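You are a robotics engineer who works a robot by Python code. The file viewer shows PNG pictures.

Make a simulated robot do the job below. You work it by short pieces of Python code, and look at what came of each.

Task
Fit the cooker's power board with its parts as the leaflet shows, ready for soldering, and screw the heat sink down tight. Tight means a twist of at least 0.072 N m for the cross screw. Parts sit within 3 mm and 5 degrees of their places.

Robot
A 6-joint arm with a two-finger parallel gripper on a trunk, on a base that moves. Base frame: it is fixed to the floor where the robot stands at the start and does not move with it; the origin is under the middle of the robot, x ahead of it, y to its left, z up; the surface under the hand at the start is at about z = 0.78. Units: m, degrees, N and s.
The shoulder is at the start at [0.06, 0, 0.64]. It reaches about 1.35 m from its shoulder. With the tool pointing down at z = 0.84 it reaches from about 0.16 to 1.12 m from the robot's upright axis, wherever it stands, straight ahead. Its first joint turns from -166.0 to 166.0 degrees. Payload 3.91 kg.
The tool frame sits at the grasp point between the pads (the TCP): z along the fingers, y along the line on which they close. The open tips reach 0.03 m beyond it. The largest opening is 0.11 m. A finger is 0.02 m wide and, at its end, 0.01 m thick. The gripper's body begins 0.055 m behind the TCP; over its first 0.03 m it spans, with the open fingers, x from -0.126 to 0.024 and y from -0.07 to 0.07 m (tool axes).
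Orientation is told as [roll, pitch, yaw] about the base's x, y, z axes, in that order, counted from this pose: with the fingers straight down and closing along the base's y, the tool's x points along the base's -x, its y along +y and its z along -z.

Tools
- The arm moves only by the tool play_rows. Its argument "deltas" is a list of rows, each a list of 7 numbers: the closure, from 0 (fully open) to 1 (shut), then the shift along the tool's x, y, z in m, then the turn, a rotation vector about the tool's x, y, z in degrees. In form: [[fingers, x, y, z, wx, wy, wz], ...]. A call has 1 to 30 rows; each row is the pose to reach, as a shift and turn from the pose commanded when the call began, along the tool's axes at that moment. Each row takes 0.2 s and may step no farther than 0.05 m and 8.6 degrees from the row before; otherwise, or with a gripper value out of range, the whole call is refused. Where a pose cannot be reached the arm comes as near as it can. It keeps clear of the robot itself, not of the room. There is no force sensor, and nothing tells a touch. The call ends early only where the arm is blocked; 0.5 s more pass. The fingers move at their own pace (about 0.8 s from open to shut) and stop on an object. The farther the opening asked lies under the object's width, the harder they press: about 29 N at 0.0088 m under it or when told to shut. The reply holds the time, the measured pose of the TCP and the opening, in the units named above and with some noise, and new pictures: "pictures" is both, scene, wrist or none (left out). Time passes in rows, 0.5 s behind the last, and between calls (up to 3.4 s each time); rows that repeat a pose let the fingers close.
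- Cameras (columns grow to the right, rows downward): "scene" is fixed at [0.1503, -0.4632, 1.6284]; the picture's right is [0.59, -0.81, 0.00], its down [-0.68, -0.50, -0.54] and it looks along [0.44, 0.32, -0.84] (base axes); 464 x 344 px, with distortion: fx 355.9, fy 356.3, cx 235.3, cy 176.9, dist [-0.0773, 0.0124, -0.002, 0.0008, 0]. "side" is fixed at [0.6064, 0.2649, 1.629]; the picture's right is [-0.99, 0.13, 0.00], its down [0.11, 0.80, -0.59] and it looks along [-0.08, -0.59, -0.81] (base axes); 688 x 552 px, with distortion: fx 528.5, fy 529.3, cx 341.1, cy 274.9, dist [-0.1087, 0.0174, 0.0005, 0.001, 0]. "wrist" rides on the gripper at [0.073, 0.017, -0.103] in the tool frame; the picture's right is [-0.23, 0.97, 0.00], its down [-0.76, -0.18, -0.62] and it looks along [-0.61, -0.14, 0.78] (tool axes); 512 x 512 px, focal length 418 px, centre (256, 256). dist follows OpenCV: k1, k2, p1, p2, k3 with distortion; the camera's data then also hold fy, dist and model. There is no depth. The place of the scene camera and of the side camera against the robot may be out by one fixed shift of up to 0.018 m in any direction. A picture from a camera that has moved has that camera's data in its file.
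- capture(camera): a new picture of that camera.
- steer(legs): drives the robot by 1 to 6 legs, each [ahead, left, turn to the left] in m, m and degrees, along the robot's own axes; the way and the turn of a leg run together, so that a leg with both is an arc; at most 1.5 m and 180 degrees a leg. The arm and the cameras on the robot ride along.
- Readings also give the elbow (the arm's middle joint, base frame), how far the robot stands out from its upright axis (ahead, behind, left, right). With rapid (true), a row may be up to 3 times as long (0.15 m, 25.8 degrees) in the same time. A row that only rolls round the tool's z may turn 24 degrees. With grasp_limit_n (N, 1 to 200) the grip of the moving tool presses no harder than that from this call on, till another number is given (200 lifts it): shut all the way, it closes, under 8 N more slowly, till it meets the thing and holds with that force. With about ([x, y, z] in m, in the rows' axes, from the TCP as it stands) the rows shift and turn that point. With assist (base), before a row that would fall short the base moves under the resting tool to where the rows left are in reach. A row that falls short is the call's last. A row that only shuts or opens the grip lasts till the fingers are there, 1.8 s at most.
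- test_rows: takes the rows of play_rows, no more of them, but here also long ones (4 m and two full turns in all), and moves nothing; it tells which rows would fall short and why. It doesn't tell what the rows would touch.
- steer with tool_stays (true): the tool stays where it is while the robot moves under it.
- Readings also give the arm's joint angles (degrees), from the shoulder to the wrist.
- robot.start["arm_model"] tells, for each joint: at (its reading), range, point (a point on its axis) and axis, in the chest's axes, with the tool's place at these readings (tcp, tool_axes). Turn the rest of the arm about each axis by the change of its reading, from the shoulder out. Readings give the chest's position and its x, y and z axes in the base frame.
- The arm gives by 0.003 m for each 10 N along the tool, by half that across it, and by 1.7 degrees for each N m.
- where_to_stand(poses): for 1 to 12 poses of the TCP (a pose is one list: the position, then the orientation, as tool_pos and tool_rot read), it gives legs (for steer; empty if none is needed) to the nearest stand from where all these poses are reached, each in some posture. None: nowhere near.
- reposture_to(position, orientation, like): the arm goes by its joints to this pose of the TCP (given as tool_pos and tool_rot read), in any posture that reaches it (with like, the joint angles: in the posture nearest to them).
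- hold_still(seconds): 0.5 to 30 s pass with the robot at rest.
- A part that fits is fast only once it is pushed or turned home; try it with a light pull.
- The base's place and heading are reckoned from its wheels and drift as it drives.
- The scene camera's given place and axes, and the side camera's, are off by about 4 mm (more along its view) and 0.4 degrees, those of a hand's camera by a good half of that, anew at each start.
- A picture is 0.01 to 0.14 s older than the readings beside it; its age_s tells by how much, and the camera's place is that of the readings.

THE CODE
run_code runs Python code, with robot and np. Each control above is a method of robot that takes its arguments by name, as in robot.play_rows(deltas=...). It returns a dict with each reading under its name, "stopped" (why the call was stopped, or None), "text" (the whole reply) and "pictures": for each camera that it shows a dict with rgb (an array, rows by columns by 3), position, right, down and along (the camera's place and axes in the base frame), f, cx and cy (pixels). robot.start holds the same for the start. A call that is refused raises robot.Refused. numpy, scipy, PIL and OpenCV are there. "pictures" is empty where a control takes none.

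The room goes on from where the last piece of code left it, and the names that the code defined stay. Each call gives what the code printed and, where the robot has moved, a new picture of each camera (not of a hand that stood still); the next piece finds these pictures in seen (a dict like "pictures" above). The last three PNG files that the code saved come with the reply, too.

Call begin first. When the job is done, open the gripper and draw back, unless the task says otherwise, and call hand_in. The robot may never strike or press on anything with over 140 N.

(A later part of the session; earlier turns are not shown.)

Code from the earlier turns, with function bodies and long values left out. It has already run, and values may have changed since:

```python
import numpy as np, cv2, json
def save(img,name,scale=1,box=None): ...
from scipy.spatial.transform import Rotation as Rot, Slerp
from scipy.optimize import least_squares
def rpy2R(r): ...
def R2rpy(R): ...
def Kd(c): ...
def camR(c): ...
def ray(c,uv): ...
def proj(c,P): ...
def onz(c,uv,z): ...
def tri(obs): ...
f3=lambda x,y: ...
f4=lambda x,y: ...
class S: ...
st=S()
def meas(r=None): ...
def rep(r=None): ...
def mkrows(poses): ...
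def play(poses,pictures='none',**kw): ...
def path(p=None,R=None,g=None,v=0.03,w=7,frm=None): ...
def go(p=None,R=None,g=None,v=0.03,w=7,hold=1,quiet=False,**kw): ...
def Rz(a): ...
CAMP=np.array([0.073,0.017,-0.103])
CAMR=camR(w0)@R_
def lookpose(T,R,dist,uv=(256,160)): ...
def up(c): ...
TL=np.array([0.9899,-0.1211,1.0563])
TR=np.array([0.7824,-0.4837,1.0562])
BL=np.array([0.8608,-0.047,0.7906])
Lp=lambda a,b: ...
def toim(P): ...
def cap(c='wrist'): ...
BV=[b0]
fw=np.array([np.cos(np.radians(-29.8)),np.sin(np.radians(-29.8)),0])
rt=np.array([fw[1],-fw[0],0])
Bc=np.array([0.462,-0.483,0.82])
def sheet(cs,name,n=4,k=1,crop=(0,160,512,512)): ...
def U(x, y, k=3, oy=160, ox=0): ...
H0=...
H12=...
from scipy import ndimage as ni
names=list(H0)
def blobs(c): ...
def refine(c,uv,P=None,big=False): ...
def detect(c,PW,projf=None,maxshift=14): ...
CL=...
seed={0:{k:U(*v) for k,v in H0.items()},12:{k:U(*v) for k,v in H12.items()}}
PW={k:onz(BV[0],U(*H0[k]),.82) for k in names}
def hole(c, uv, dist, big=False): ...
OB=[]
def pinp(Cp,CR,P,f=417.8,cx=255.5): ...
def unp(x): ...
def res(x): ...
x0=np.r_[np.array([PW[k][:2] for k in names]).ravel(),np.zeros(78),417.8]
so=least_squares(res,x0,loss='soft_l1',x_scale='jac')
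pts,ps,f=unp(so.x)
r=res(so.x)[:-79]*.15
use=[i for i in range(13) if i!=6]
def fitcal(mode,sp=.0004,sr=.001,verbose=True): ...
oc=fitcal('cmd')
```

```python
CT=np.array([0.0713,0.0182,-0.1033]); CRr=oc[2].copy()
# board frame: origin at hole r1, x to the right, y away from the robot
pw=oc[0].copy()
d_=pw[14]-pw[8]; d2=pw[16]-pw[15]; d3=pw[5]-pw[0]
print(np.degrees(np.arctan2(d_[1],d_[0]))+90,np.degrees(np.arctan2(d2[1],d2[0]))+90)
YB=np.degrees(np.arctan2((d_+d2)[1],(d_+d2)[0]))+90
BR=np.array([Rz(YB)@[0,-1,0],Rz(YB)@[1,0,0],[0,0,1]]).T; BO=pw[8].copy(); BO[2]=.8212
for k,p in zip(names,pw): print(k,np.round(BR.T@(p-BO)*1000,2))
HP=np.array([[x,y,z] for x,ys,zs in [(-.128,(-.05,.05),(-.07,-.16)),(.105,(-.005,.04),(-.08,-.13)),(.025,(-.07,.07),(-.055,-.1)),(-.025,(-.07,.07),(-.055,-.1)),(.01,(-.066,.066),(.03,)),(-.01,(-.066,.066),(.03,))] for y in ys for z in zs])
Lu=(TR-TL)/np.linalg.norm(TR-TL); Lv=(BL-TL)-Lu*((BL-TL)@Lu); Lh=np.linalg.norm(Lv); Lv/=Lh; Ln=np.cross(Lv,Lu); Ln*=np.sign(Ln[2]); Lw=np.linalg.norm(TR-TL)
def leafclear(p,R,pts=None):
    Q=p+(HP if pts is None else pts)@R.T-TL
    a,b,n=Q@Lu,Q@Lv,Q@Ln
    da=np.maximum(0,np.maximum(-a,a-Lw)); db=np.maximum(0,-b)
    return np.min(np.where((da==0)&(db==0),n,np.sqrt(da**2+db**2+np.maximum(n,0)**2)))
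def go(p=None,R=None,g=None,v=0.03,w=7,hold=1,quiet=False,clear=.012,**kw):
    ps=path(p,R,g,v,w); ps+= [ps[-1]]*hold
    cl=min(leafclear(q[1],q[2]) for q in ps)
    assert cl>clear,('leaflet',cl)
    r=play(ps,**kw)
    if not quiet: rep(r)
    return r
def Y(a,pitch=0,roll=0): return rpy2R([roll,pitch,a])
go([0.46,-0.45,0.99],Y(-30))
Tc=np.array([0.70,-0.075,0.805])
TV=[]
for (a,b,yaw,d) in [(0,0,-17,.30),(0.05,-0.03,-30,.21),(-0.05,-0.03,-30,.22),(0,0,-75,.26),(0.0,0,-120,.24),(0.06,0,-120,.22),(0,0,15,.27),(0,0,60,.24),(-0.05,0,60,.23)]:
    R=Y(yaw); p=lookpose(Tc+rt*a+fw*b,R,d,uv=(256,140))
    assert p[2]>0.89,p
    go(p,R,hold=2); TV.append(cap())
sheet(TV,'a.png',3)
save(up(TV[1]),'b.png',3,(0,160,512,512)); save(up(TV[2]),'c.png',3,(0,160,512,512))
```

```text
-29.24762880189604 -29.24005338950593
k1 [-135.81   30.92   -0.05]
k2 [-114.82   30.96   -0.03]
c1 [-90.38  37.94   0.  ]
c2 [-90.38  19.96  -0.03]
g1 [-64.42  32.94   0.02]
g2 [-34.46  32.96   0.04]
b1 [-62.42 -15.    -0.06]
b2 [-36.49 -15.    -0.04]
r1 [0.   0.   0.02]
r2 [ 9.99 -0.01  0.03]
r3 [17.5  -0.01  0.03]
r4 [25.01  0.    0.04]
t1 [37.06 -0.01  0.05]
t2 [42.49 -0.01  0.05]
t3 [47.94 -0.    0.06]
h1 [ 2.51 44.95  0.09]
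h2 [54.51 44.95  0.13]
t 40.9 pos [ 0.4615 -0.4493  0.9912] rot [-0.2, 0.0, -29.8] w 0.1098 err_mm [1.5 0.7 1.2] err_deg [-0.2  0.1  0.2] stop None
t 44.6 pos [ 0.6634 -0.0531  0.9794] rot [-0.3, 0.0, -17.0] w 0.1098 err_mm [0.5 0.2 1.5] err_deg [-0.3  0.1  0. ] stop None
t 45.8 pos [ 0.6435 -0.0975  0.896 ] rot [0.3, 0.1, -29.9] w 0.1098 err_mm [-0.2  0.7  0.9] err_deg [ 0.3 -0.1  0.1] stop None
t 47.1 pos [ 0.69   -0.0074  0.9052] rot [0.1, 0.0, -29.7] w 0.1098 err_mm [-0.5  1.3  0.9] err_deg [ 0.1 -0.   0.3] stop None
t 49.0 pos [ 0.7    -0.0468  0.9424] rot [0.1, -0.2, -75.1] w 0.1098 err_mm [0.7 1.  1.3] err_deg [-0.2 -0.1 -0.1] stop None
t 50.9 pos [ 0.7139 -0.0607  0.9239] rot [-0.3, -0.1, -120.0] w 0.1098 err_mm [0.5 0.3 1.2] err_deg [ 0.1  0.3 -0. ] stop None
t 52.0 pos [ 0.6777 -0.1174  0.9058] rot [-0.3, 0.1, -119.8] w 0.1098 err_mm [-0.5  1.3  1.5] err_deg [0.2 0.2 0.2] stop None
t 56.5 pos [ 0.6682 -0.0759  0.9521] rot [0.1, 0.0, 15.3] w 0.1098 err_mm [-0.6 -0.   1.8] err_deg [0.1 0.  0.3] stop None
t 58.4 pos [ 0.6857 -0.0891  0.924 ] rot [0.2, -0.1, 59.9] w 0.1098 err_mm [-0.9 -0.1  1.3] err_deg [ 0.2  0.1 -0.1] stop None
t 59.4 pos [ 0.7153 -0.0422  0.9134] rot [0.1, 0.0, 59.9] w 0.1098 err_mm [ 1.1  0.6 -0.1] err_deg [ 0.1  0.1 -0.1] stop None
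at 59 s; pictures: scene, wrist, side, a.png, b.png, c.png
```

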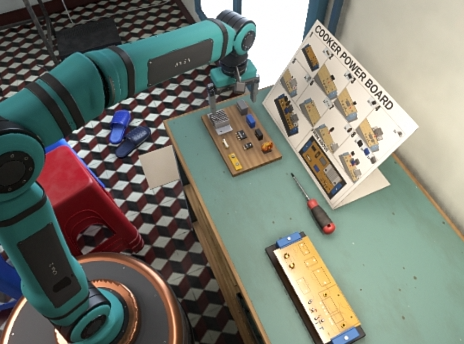

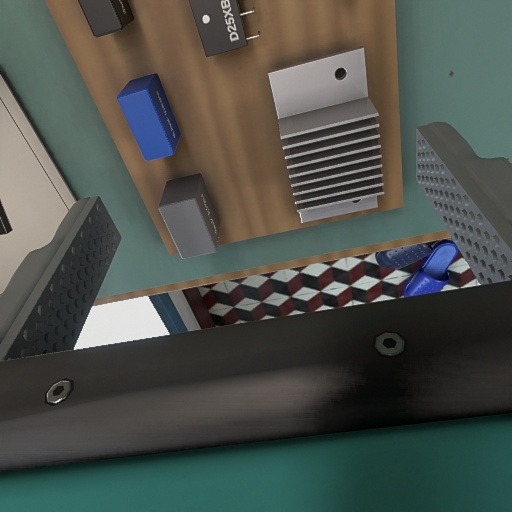

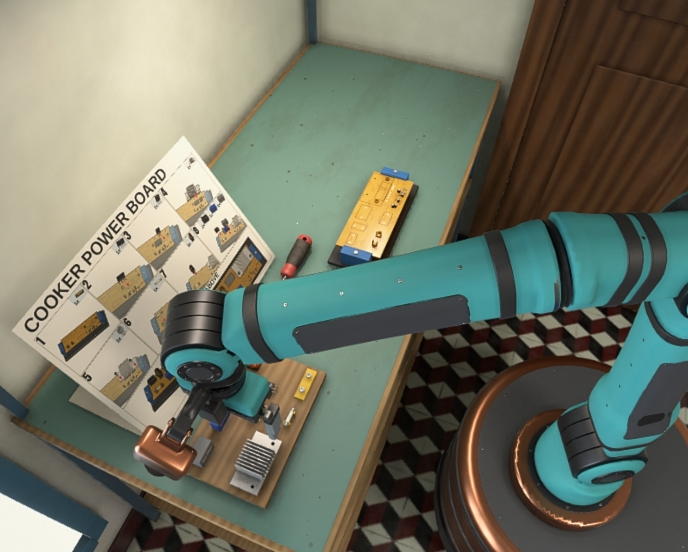

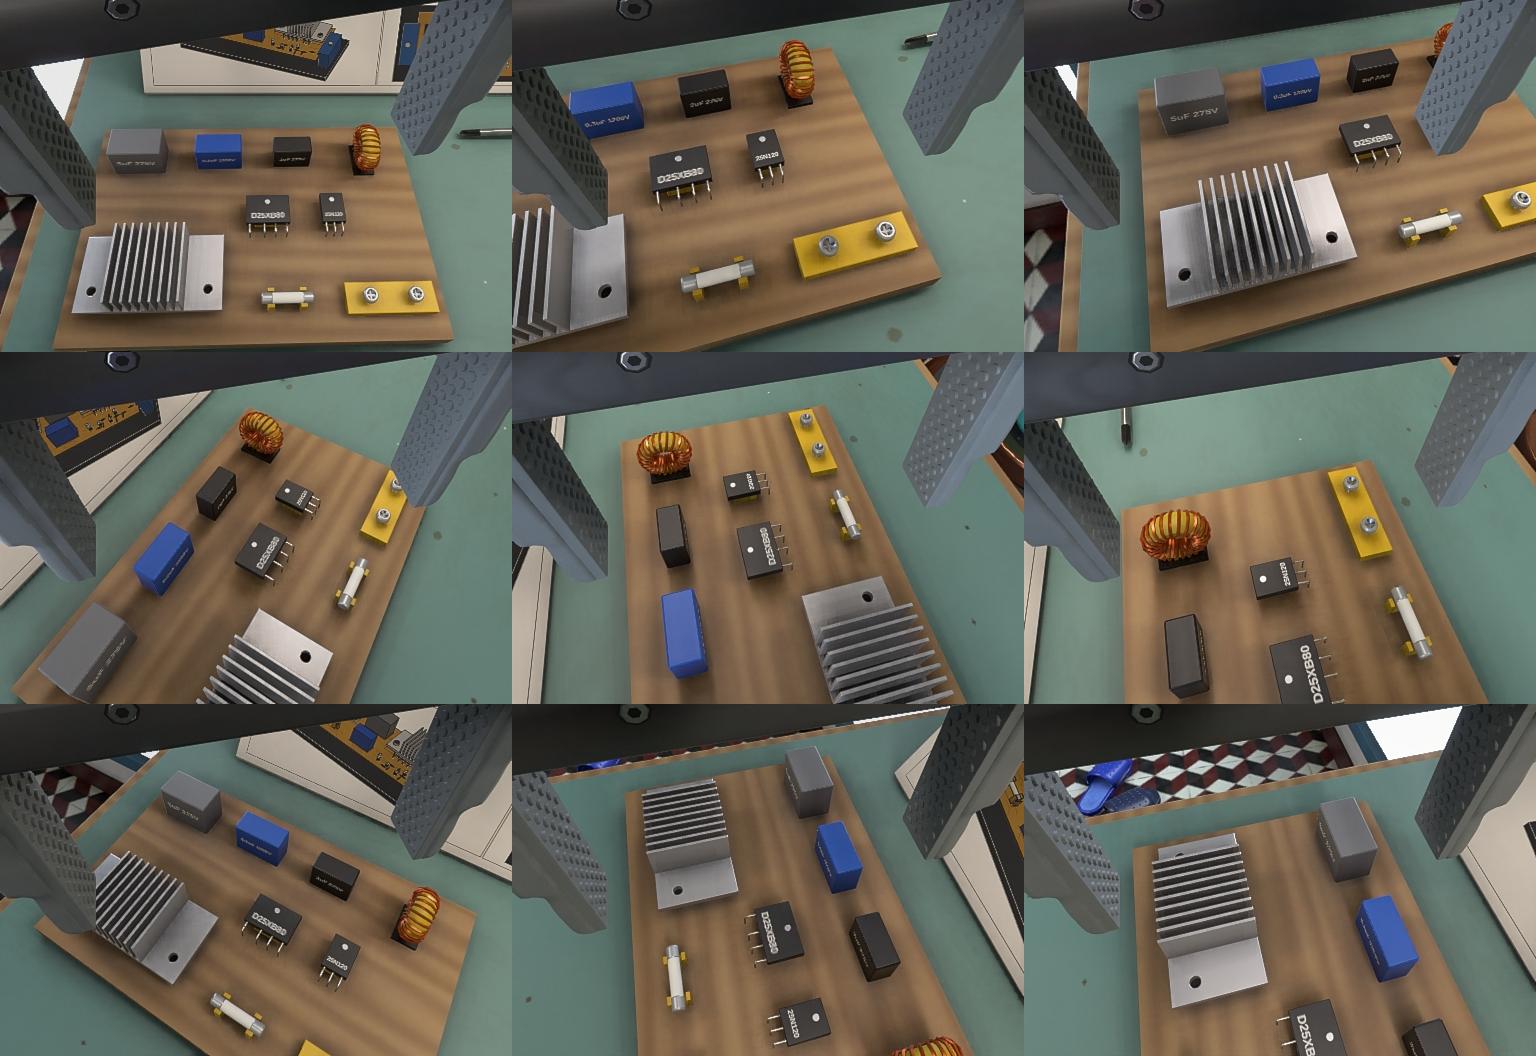

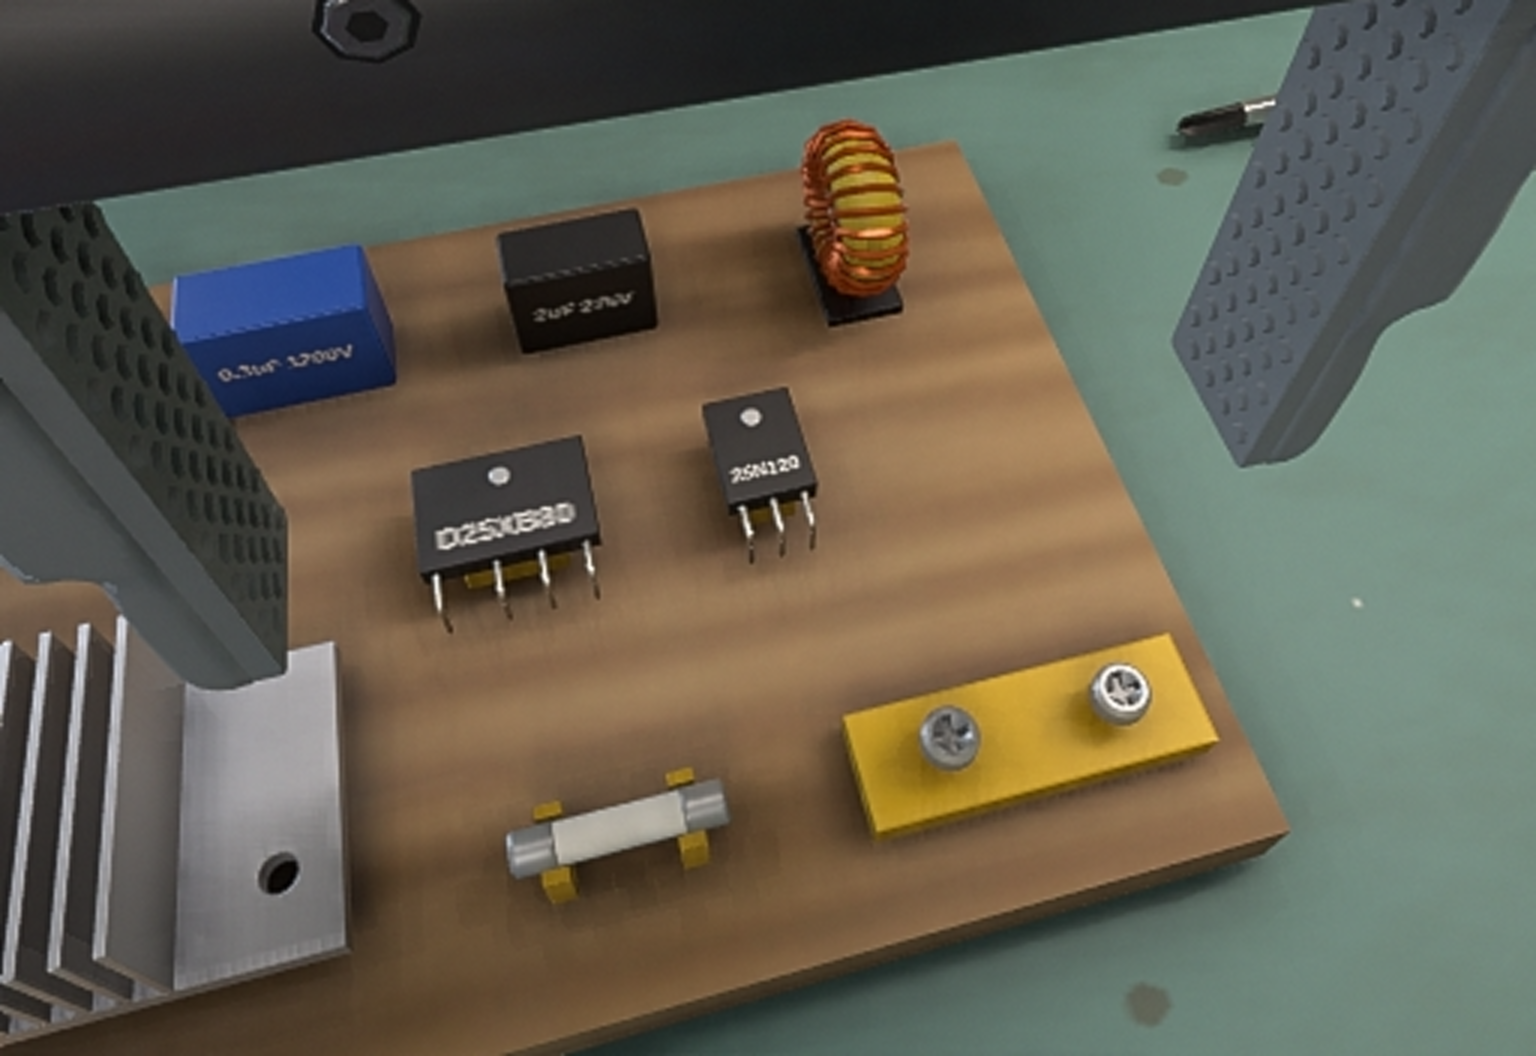

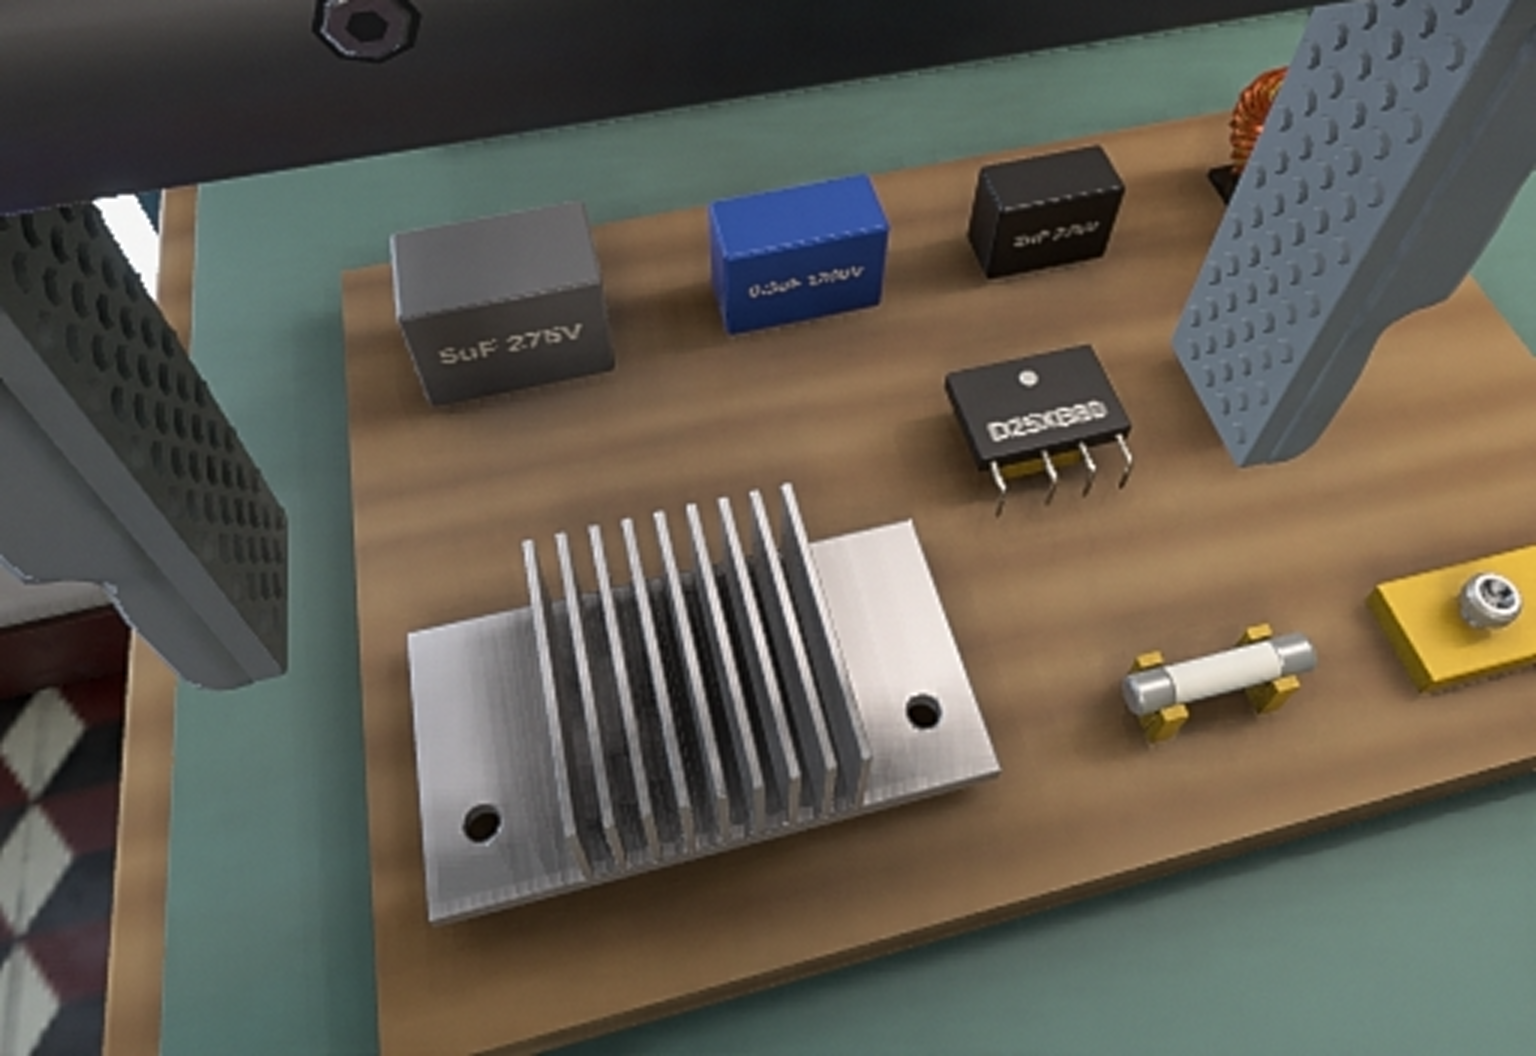

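```python
HB=dict(k1=(-136,31),k2=(-115,31),c1=(-90.5,38),c2=(-90.5,20),g1=(-64.5,33),g2=(-34.5,33),b1=(-62.5,-15),b2=(-36.5,-15),r1=(0,0),r2=(10,0),r3=(17.5,0),r4=(25,0),t1=(37.05,0),t2=(42.5,0),t3=(47.95,0),h1=(2.5,45),h2=(54.5,45))
def BW(x,y,z=0): return BO+BR@np.array([x,y,z])/1000
def WB(P): return (np.array(P)-BO)@BR*1000
HW={k:BW(*v) for k,v in HB.items()}
def mk(c,p,R):
    CR=CRr@R.T
    return dict(rgb=c['rgb'],position=p+R@CT,right=CR[0],down=CR[1],along=CR[2],f=417.8,cx=255.5,cy=255.5,p=p,R=R)
def cal(c):
    R=Rot.from_matrix([c['cR'],c['tR'],c['tR']]).mean().as_matrix()
    return mk(c,(c['cp']+c['tp'])/2-[0,0,0],R)
T=[cal(c) for c in TV]
def Sx(i,x,y): return (T[i],U(x%512,y%352,1))
def Zx(i,x,y): return (T[i],U(x,y,3))
F={}
def tr(n,*ob):
    P,e=tri(ob); F[n]=P; print(n,P,np.round(WB(P),1),e)
tr('rdot',Zx(1,498,475),Zx(2,1028,378),Sx(7,787,928),Sx(5,1288,679),Sx(4,749,553))
tr('tdot',Zx(1,751,416),Sx(7,818,1016),Sx(5,1263,579),Sx(4,733,486))
for n,a,b in [('rBL',(412,470),(946,375)),('rBR',(581,436),(1090,344)),('rFR',(599,531),(1132,423)),('rFL',(420,572),(980,460)),('rl1',(449,630),(1000,513)),('rl4',(598,596),(1123,485)),('hsh2',(278,873),(923,712)),('hsBR',(334,642),(912,519)),('hsFR',(348,946),(999,770)),('finB',(121,618),(786,485)),('finF',(100,955),(866,755)),('sc1',(950,735),(1494,598)),('yBL',(845,716),(1378,586)),('yFL',(873,820),(1428,680)),('blBR',(361,245),(870,174)),('blFRb',(396,382),(880,305)),('kBR',(638,209),(1102,146)),('kFLb',(522,351),(988,277))]:
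    tr(n,Zx(1,*a),Zx(2,*b))
```

```text
rdot [ 0.7025 -0.0873  0.808 ] [-511.3   54.4  -13.2] [2.5, 1.3, 0.9, 2.0, 2.0]
tdot [ 0.6813 -0.127   0.8086] [-466.3   55.3  -12.6] [2.9, 2.0, 2.1, 1.5]
rBL [ 0.7146 -0.0784  0.8062] [-525.    60.6  -15. ] [0.7, 0.6]
rBR [ 0.6995 -0.1042  0.8069] [-495.1   60.1  -14.3] [0.3, 0.2]
rFR [ 0.6824 -0.0947  0.8075] [-495.    40.5  -13.7] [0.0, 0.0]
rFL [ 0.6974 -0.0686  0.8062] [-525.1   40.8  -15. ] [0.5, 0.4]
rl1 [ 0.6897 -0.0672  0.7978] [-522.7   33.4  -23.4] [0.4, 0.4]
rl4 [ 0.6777 -0.0894  0.797 ] [-497.4   33.8  -24.2] [0.4, 0.3]
hsh2 [ 0.6735 -0.0272  0.8023] [-549.6   -0.2  -18.9] [0.7, 0.6]
hsBR [ 0.6987 -0.0519  0.8026] [-540.3   33.8  -18.6] [0.2, 0.2]
hsFR [ 0.6588 -0.0295  0.8011] [-540.4  -12.   -20.1] [0.2, 0.2]
finB [ 0.7103 -0.0307  0.8258] [-564.6   33.6    4.6] [0.4, 0.4]
finF [ 0.6708 -0.0087  0.8253] [-564.4  -11.7    4.1] [0.2, 0.2]
sc1 [ 0.6188 -0.1122  0.8063] [-448.7   -6.4  -14.9] [0.7, 0.6]
yBL [ 0.6335 -0.1048  0.799 ] [-462.3    2.7  -22.2] [0.6, 0.5]
yFL [ 0.619  -0.0965  0.7979] [-462.6  -13.9  -23.3] [2.1, 1.9]
blBR [ 0.7535 -0.0964  0.8199] [-528.3  103.3   -1.3] [0.2, 0.1]
blFRb [ 0.7413 -0.0892  0.794 ] [-528.6   89.2  -27.2] [0.8, 0.7]
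kBR [ 0.7275 -0.1417  0.8162] [-476.1  102.8   -5. ] [0.4, 0.3]
kFLb [ 0.7299 -0.1115  0.7948] [-503.6   90.1  -26.4] [0.5, 0.5]
at 59 s; pictures: none, as the robot has not moved
```

```python
def pnp(c,o,W=None,sp=.0015,sr=.0012,verbose=False):
    W=W or HW
    c0=cal(c) if 'cp' in c else c
    ks=list(o); P=np.array([W[k] for k in ks]); uv=np.array([o[k] for k in ks])
    def f(x):
        R=Rot.from_rotvec(x[3:]).as_matrix()@c0['R']; p=c0['p']+x[:3]
        return np.r_[(pinp(p+R@CT,CRr@R.T,P)-uv).ravel()/.15,x[:3]/sp,x[3:]/sr]
    so=least_squares(f,np.zeros(6),loss='soft_l1',x_scale=.001); x=so.x
    out=mk(c,c0['p']+x[:3],Rot.from_rotvec(x[3:]).as_matrix()@c0['R'])
    out['rms']=(f(x)[:-6]*.15).std(); out['n']=len(ks)
    return out
Bv={i:pnp(BV[i],OB[i]) for i in use}
print({i:round(b['rms'],2) for i,b in Bv.items()})
def zoomat(c,P,half=.02,size=400,draw=None):
    # upright enlarged crop around a world point; returns picture and mapping back to raw pixels
    uv=proj(c,P); d=np.linalg.norm(np.array(P)-c['position']); h=half*c['f']/d; k=size/(2*h)
    M=np.array([[-1/k,0,uv[0]+size/2/k],[0,-1/k,uv[1]+size/2/k]])
    im=cv2.warpAffine(c['rgb'],M,(size,size),flags=cv2.INTER_CUBIC|cv2.WARP_INVERSE_MAP)
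    if draw:
        to=lambda Q:(uv+size/2/k-np.atleast_2d(proj(c,Q)))*k
        for item in draw:
            Q,col=item[0],item[1]
            q=to(np.atleast_2d(Q))
            if len(q)==1: cv2.circle(im,tuple(np.round(q[0]*16).astype(int).tolist()),3*16,col,1,cv2.LINE_AA,4)
            else: cv2.polylines(im,[np.round(q*16).astype(np.int32)],False,col,1,cv2.LINE_AA,4)
    return im,M
ZS=S()
def zsheet(items,name='a.png',n=4,size=380,draw=None):
    ims=[];ZS.M=[];ZS.c=[];ZS.n=n;ZS.size=size
    for c,P,half in items:
        im,M=zoomat(c,P,half,size,draw); ims.append(im); ZS.M.append(M); ZS.c.append(c)
    while len(ims)%n: ims.append(ims[0]*0)
    save(np.vstack([np.hstack(ims[i:i+n]) for i in range(0,len(ims),n)]),name)
def ZP(x,y):
    i=int(y//ZS.size)*ZS.n+int(x//ZS.size); return (ZS.c[i],ZS.M[i]@[x%ZS.size,y%ZS.size,1])
it=[(Bv[i],BW(-10,17,3),.012) for i in (12,4,9,11)]+[(Bv[i],BW(63,17,3),.012) for i in (12,4,5,11)]+[(Bv[i],BW(-117,-18,4),.025) for i in (0,5,9,11)]
zsheet(it)
```

```text
{0: np.float64(0.09), 1: np.float64(0.05), 2: np.float64(0.07), 3: np.float64(0.06), 4: np.float64(0.04), 5: np.float64(0.04), 7: np.float64(0.06), 8: np.float64(0.06), 9: np.float64(0.06), 10: np.float64(0.67), 11: np.float64(0.09), 12: np.float64(0.05)}
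at 59 s; pictures: a.png
```

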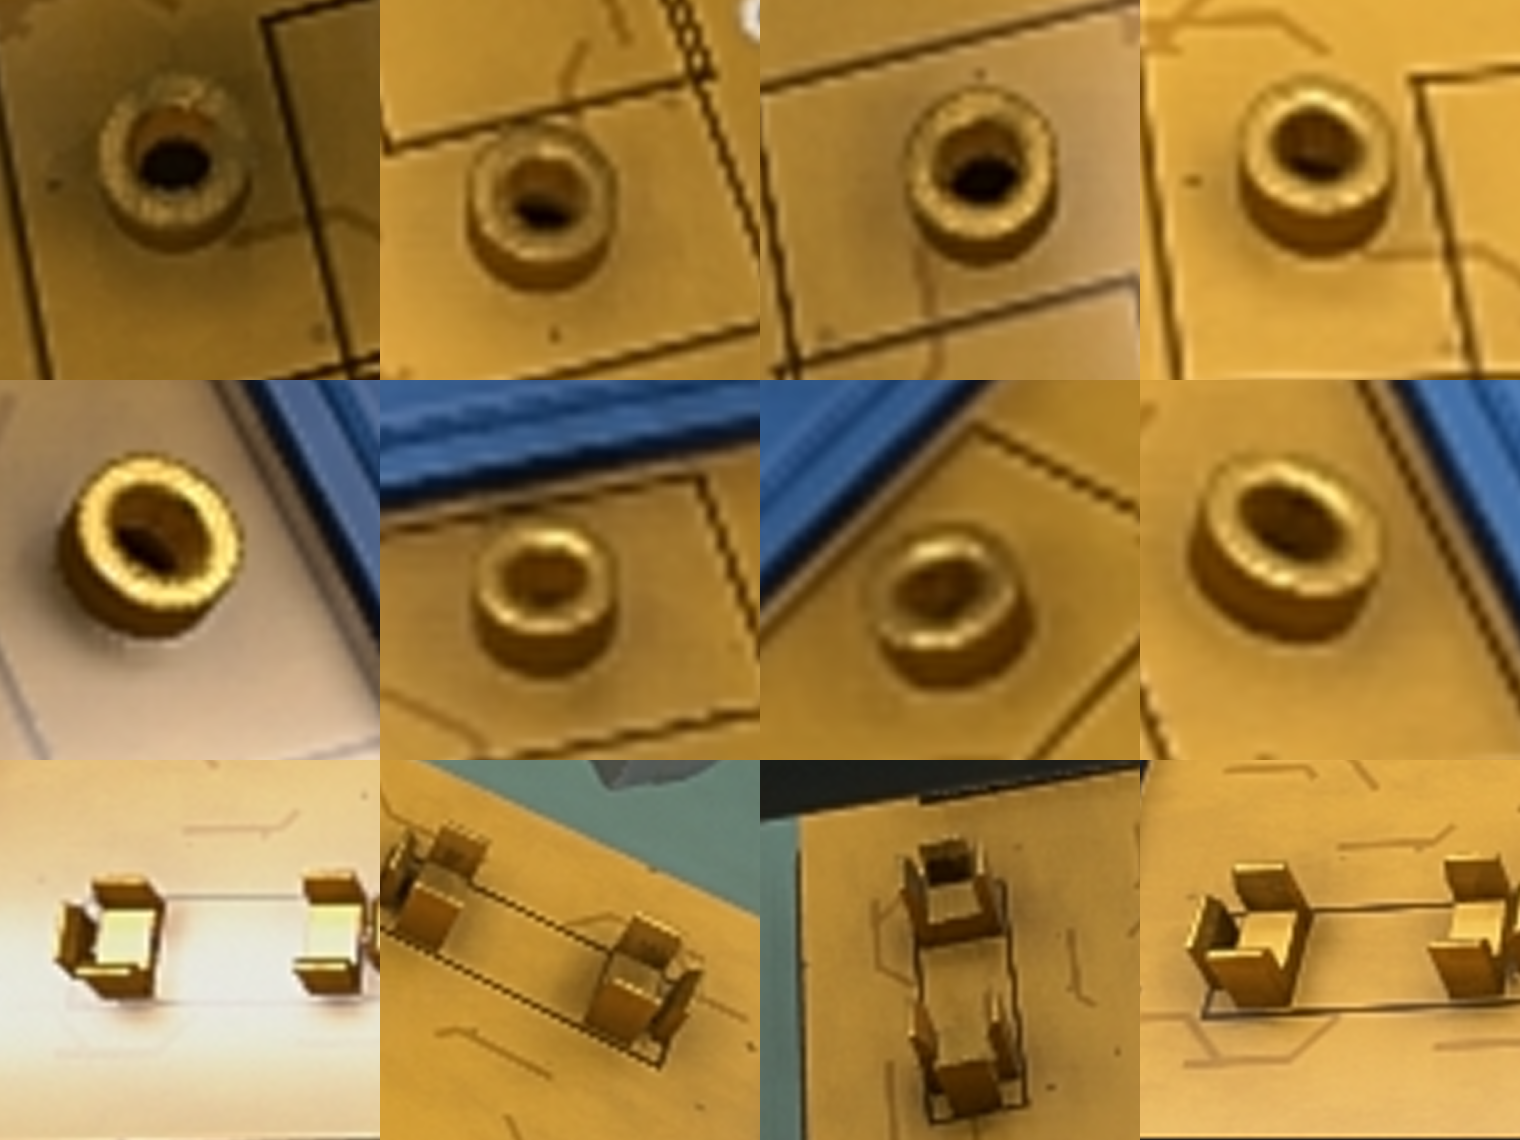

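```python
tr('postL',ZP(173,148),ZP(541,190),ZP(980,160),ZP(1318,146))
tr('postR',ZP(160,530),ZP(547,578),ZP(946,588),ZP(1292,526))
tr('clipLfar_l',ZP(93,879),ZP(1232,867))
tr('clipLfar_r',ZP(148,878),ZP(1286,866))
tr('clipLnear_l',ZP(77,971),ZP(1207,956),ZP(673,933))
tr('clipLnear_r',ZP(134,970),ZP(1268,955),ZP(634,916))
tr('clipRfar_l',ZP(304,875),ZP(1445,860))
tr('clipRnear_l',ZP(295,966),ZP(1428,947))
tr('knobR',(Bv[12],U(1405,669)),(Bv[4],U(259,401-352,1)),(Bv[0],U(1387,723)))
tr('knobL',(Bv[0],U(250,748)),(Bv[5],U(985-512,620-352,1)))
tr('clampR_bl',(Bv[12],U(1236,514)),(Bv[0],U(1302,606)))
tr('ecap',(Bv[12],U(1135,962)),(Bv[0],U(1176,851)),(Bv[4],U(321,459-352,1)))
# rectified top view of the board
def rect(c,x0,x1,y0,y1,z=0,k=6):
    X,Yy=np.meshgrid(np.arange(x0,x1,1/k),np.arange(y1,y0,-1/k))
    P=BO+np.stack([X,Yy,np.full_like(X,z)],-1).reshape(-1,3)@BR.T/1000
    uv=pinp(c['position'],camR(c),P).reshape(*X.shape,2).astype(np.float32)
    return cv2.remap(c['rgb'],uv[...,0],uv[...,1],cv2.INTER_CUBIC)
im=rect(Bv[11],-170,90,-50,60)
for x in range(-170,90,10): cv2.line(im,((x+170)*6,0),((x+170)*6,12),(255,0,0)); cv2.putText(im,str(x),((x+170)*6-12,26),0,.4,(255,0,0))
for y in range(-50,60,10): cv2.line(im,(0,(60-y)*6),(12,(60-y)*6),(255,0,0)); cv2.putText(im,str(y),(14,(60-y)*6+4),0,.4,(255,0,0))
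save(im,'a.png')
```

```text
postL [ 0.427 -0.507  0.826] [-10.5  19.    4.8] [0.0, 0.3, 0.3, 0.3]
postR [ 0.3917 -0.5697  0.8258] [61.4 18.9  4.6] [0.7, 0.0, 0.3, 0.2]
clipLfar_l [ 0.4567 -0.3898  0.8335] [-127.3  -12.2   12.3] [0.2, 0.2]
clipLfar_r [ 0.4538 -0.3952  0.8331] [-121.2  -12.2   11.9] [0.3, 0.4]
clipLnear_l [ 0.4482 -0.3854  0.833 ] [-127.   -21.8   11.8] [0.8, 1.1, 1.8]
clipLnear_r [ 0.4456 -0.3904  0.8322] [-121.3  -21.7   11. ] [0.2, 0.5, 0.4]
clipRfar_l [ 0.4453 -0.4108  0.8322] [-103.5  -12.    11. ] [0.2, 0.2]
clipRnear_l [ 0.4369 -0.406   0.832 ] [-103.5  -21.6   10.8] [0.2, 0.3]
knobR [ 0.3714 -0.5858  0.829 ] [85.4  9.1  7.8] [0.5, 0.2, 0.4]
knobL [ 0.4918 -0.371   0.8283] [-160.9    9.1    7.1] [0.0, 0.0]
clampR_bl [ 0.4018 -0.5946  0.8212] [78.2 39.8  0. ] [0.4, 0.3]
ecap [ 0.375  -0.5297  0.8246] [ 34.7 -15.2   3.4] [1.2, 0.8, 1.4]
at 59 s; pictures: a.png
```

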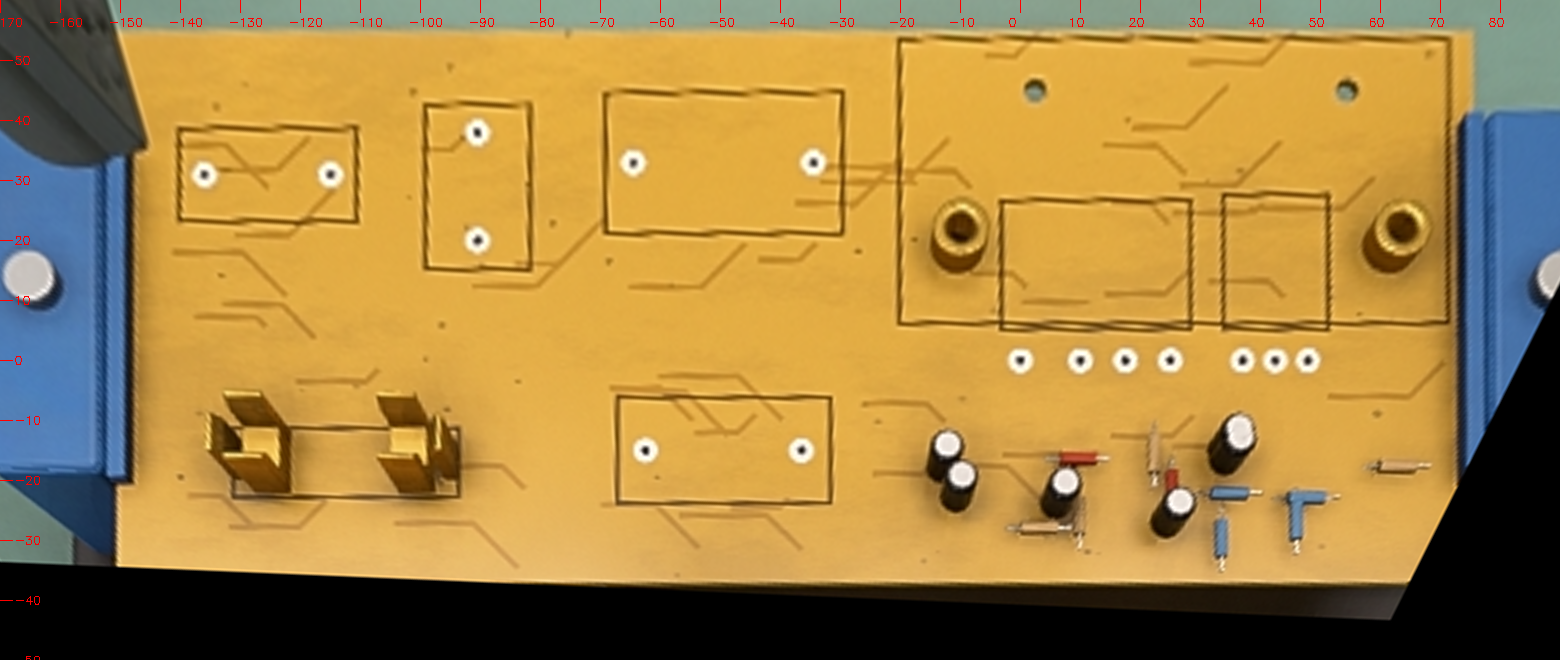

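```python
def toolcam(c): return dict(rgb=c['rgb'],position=CT,right=CRr[0],down=CRr[1],along=CRr[2],f=417.8,cx=255.5,cy=255.5)
tc=toolcam(TV[1])
for n,uv in dict(Lfar=(287,513),Lnear=(286,672),Rfar=(1172,343),Rnear=(1242,465)).items():
    print(n,onz(tc,U(*uv),.03)*1000)
G=lambda w:1-w/0.11
go(st.p+[0,0,.02])
RY=Y(YB)
rc=BW(-510.5,50.3,-14)
go([rc[0],rc[1],.89],RY,G(.042),hold=3); c1=cap()
go([rc[0],rc[1],.856],v=.015,hold=2); c2=cap()
save(up(c1),'a.png',3,(0,160,512,512)); save(up(c2),'b.png',5,(110,200,400,450))
```

```text
Lfar [-11.7072  56.338   30.    ]
Lnear [ 8.2005 56.4696 30.    ]
Rfar [-10.5579 -56.7954  30.    ]
Rnear [  8.5051 -57.2267  30.    ]
t 60.1 pos [ 0.7152 -0.0424  0.9331] rot [0.1, -0.1, 59.9] w 0.1098 err_mm [ 1.   0.4 -0.4] err_deg [ 0.1  0.  -0.1] stop None
t 63.3 pos [ 0.6988 -0.0842  0.8897] rot [0.0, -0.1, -29.2] w 0.0427 err_mm [ 0.3  1.8 -0.3] err_deg [-0.  -0.1  0. ] stop None
t 64.5 pos [ 0.6995 -0.0846  0.8561] rot [0.0, -0.1, -29.1] w 0.0427 err_mm [1.  1.4 0.1] err_deg [-0.  -0.1  0.1] stop None
at 64 s; pictures: scene, wrist, side, a.png, b.png
```

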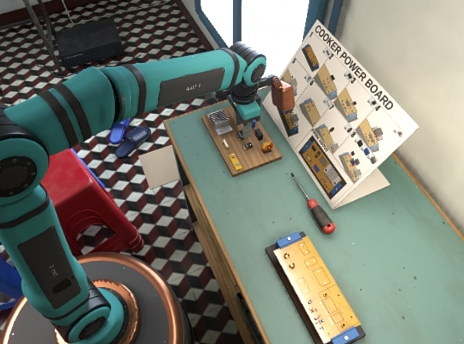

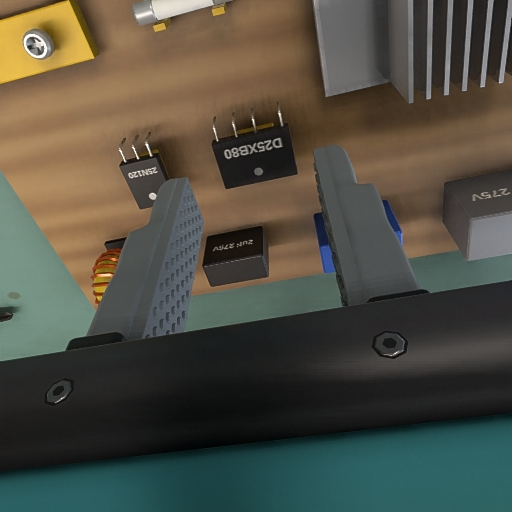

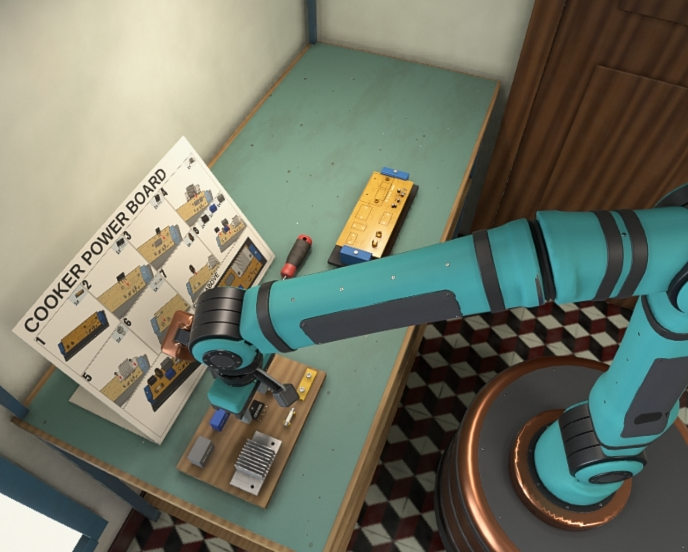

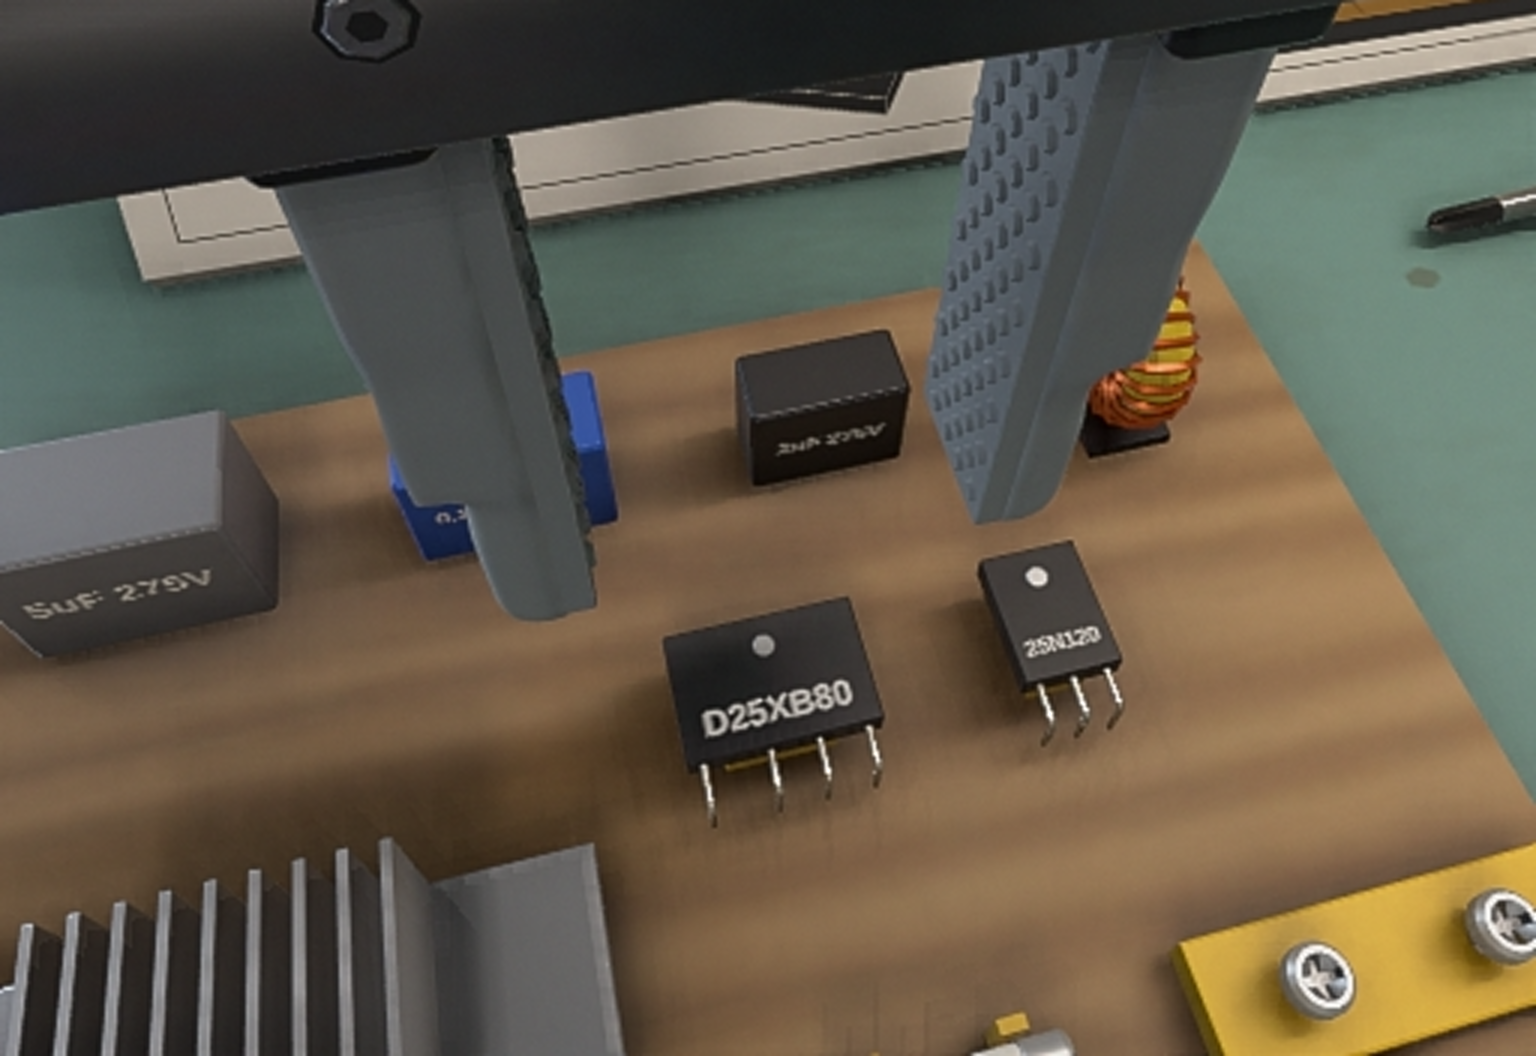

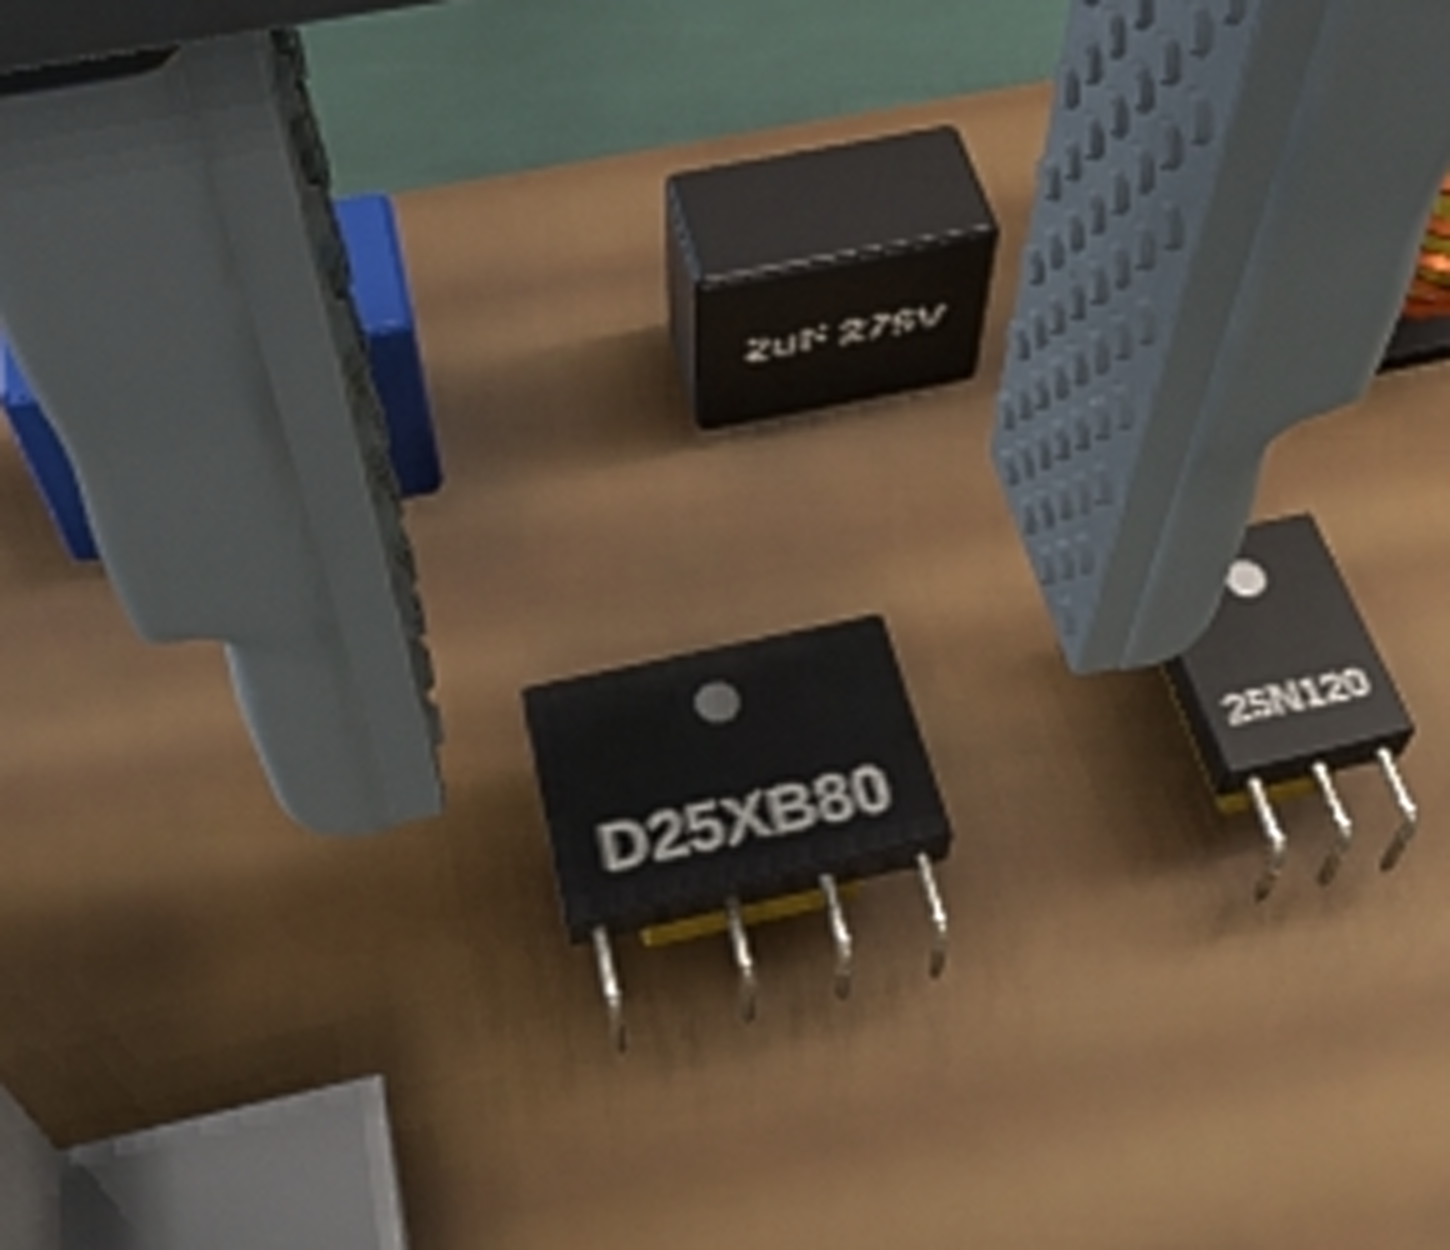

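```python
dw=(.1098-.0427)/2
def sh(c,dy): d=dict(c); d['position']=c['position']+[0,dy,0]; return d
U5=lambda x,y:U(x,y,5,200,110)
print('Rfar',tri([(sh(tc,dw),U(1172,343)),(tc,U5(991,452))]))
print('Rnear',tri([(sh(tc,dw),U(1242,465)),(tc,U5(1074,675))]))
print('Lnear',tri([(sh(tc,-dw),U(286,672)),(tc,U5(438,815))]))
def edgefit(views,model,x0,sig,rng=(3,2,1.5,1.5),verbose=True,minstr=4):
    # model(x) -> list (per view or common) of 3D segments; fits x to image edges
    x=np.array(x0,float); x0=x.copy(); sig=np.array(sig,float)
    ims=[cv2.GaussianBlur(v['rgb'].astype(np.float32),(0,0),.6) for v in views]
    for rg in rng:
        obs=[]
        for vi,v in enumerate(views):
            for si,(A,B) in enumerate(model(x,v)):
                a,b=pinp(v['position'],camR(v),np.array([A,B])); L=np.linalg.norm(b-a)
                if L<4: continue
                n=np.array([-(b-a)[1],(b-a)[0]])/L
                for t in np.linspace(.12,.88,max(2,int(L/3))):
                    q=a+(b-a)*t
                    if q.min()<5 or q.max()>506: continue
                    o=np.arange(-rg-.5,rg+.51,.1)
                    prof=0
                    for e in (-1,0,1):
                        pts=(q+e*(b-a)/L+o[:,None]*n).astype(np.float32)
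                        prof=prof+np.stack([ni.map_coordinates(ims[vi][...,k],[pts[:,1],pts[:,0]],order=1) for k in range(3)],-1)/3
                    g=np.linalg.norm(prof[10:]-prof[:-10],axis=1); oo=o[5:-5]; j=g.argmax()
                    if g[j]<minstr or j in (0,len(g)-1): continue
                    w=np.clip(g-.7*g[j],0,None)*(abs(oo-oo[j])<1); off=(w*oo).sum()/w.sum()
                    obs.append((vi,si,q+off*n))
        def f(x):
            segs=[[pinp(v['position'],camR(v),np.array(sg)) for sg in model(x,v)] for v in views]; r=[]
            for vi,si,q in obs:
                a,b=segs[vi][si]; d=b-a; r.append((d[0]*(q-a)[1]-d[1]*(q-a)[0])/np.linalg.norm(d))
            return np.r_[np.array(r)/.25,(x-x0)/sig]
        so=least_squares(f,x,loss='soft_l1',x_scale=sig); x=so.x
    r=f(x)[:len(obs)]*.25
    if verbose: print('fit',np.round(x,2),'n',len(obs),'rms %.2f'%r.std())
    return x
def boxpts(cx,cy,zt,yaw,lx,ly,h,frame=BW):
    c,s_=np.cos(np.radians(yaw)),np.sin(np.radians(yaw))
    return np.array([frame(cx+c*a*lx/2-s_*b*ly/2,cy+s_*a*lx/2+c*b*ly/2,z) for z in (zt,zt-h) for a,b in ((-1,-1),(1,-1),(1,1),(-1,1))])
def flatmodel(lx,ly,h):
    def m(x,v):
        P=boxpts(*x[:4],lx,ly,h); return [(P[1],P[2]),(P[2],P[3]),(P[3],P[0]),(P[4],P[5])]
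    return m
C1,C2=cal(c1),cal(c2)
for C in (C1,C2): print(WB(onz(C,proj(C,F['rdot']),.8075)))
print(tri([(C1,U(763,645)),(C2,U5(717,703))]), WB(tri([(C1,U(763,645)),(C2,U5(717,703))])[0]))
for n,uv in dict(BL=(524,689),BR=(881,614),FR=(953,832),FL=(566,918)).items(): print(n,WB(onz(C2,U5(*uv),.8075)))
```

```text
Rfar (array([-0.0093, -0.022 ,  0.0277]), [0.3, 0.3])
Rnear (array([ 0.0105, -0.0213,  0.0259]), [0.2, 0.2])
Lnear (array([0.0085, 0.0229, 0.0299]), [0.7, 0.6])
[-511.2563   54.5884  -13.7   ]
[-511.2448   54.6362  -13.7   ]
(array([ 0.7003, -0.0849,  0.8143]), [0.6, 0.7]) [-512.2965   51.2985   -6.8541]
BL [-526.5656   59.5372  -13.7   ]
BR [-496.7453   59.5341  -13.7   ]
FR [-496.6017   39.9792  -13.7   ]
FL [-526.7697   40.1312  -13.7   ]
at 64 s; pictures: none, as the robot has not moved
```

```python
TIP=.028
x=edgefit([C2],flatmodel(30,20,4.6),[-511.6,49.6,-13.7,0],[2,2,3,2])
x1=edgefit([C1],flatmodel(30,20,4.6),[-511.6,49.6,-13.7,0],[2,2,3,2])
print('tool in board frame',WB(C2['p']),WB(st.p))
def wire(P,col=(0,255,0)): return [(P[[0,1,2,3,0]],col),(P[[0,4,5,1]],col)]
off=st.p-C2['p']
tgt=BW(x[0],x[1]-12,x[2]+6)+[0,0,TIP]+off
go(tgt,g=G(.037),v=.01,hold=3); c3=cap(); C3=cal(c3)
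x3=edgefit([C3],flatmodel(30,20,4.6),x,[2,2,3,2])
print(WB(C3['p']))
zsheet([(C2,BW(*x[:3]),.03),(C3,BW(*x[:3]),.035)],n=2,size=760,draw=wire(boxpts(*x3,30,20,4.6)))
```

```text
fit [-511.77   49.72  -13.69    0.07] n 79 rms 0.15
fit [-511.33   49.04  -13.77    0.11] n 66 rms 0.18
tool in board frame [-511.3585   50.3832   34.85  ] [-510.5   50.3   34.8]
t 65.5 pos [ 0.6879 -0.0789  0.8429] rot [0.0, 0.0, -29.1] w 0.0367 err_mm [0.2 0.6 1.4] err_deg [0.  0.  0.1] stop None
fit [-511.39   50.62  -14.29    0.03] n 78 rms 0.21
[-511.2171   37.5985   20.9822]
at 66 s; pictures: scene, wrist, side, a.png
```

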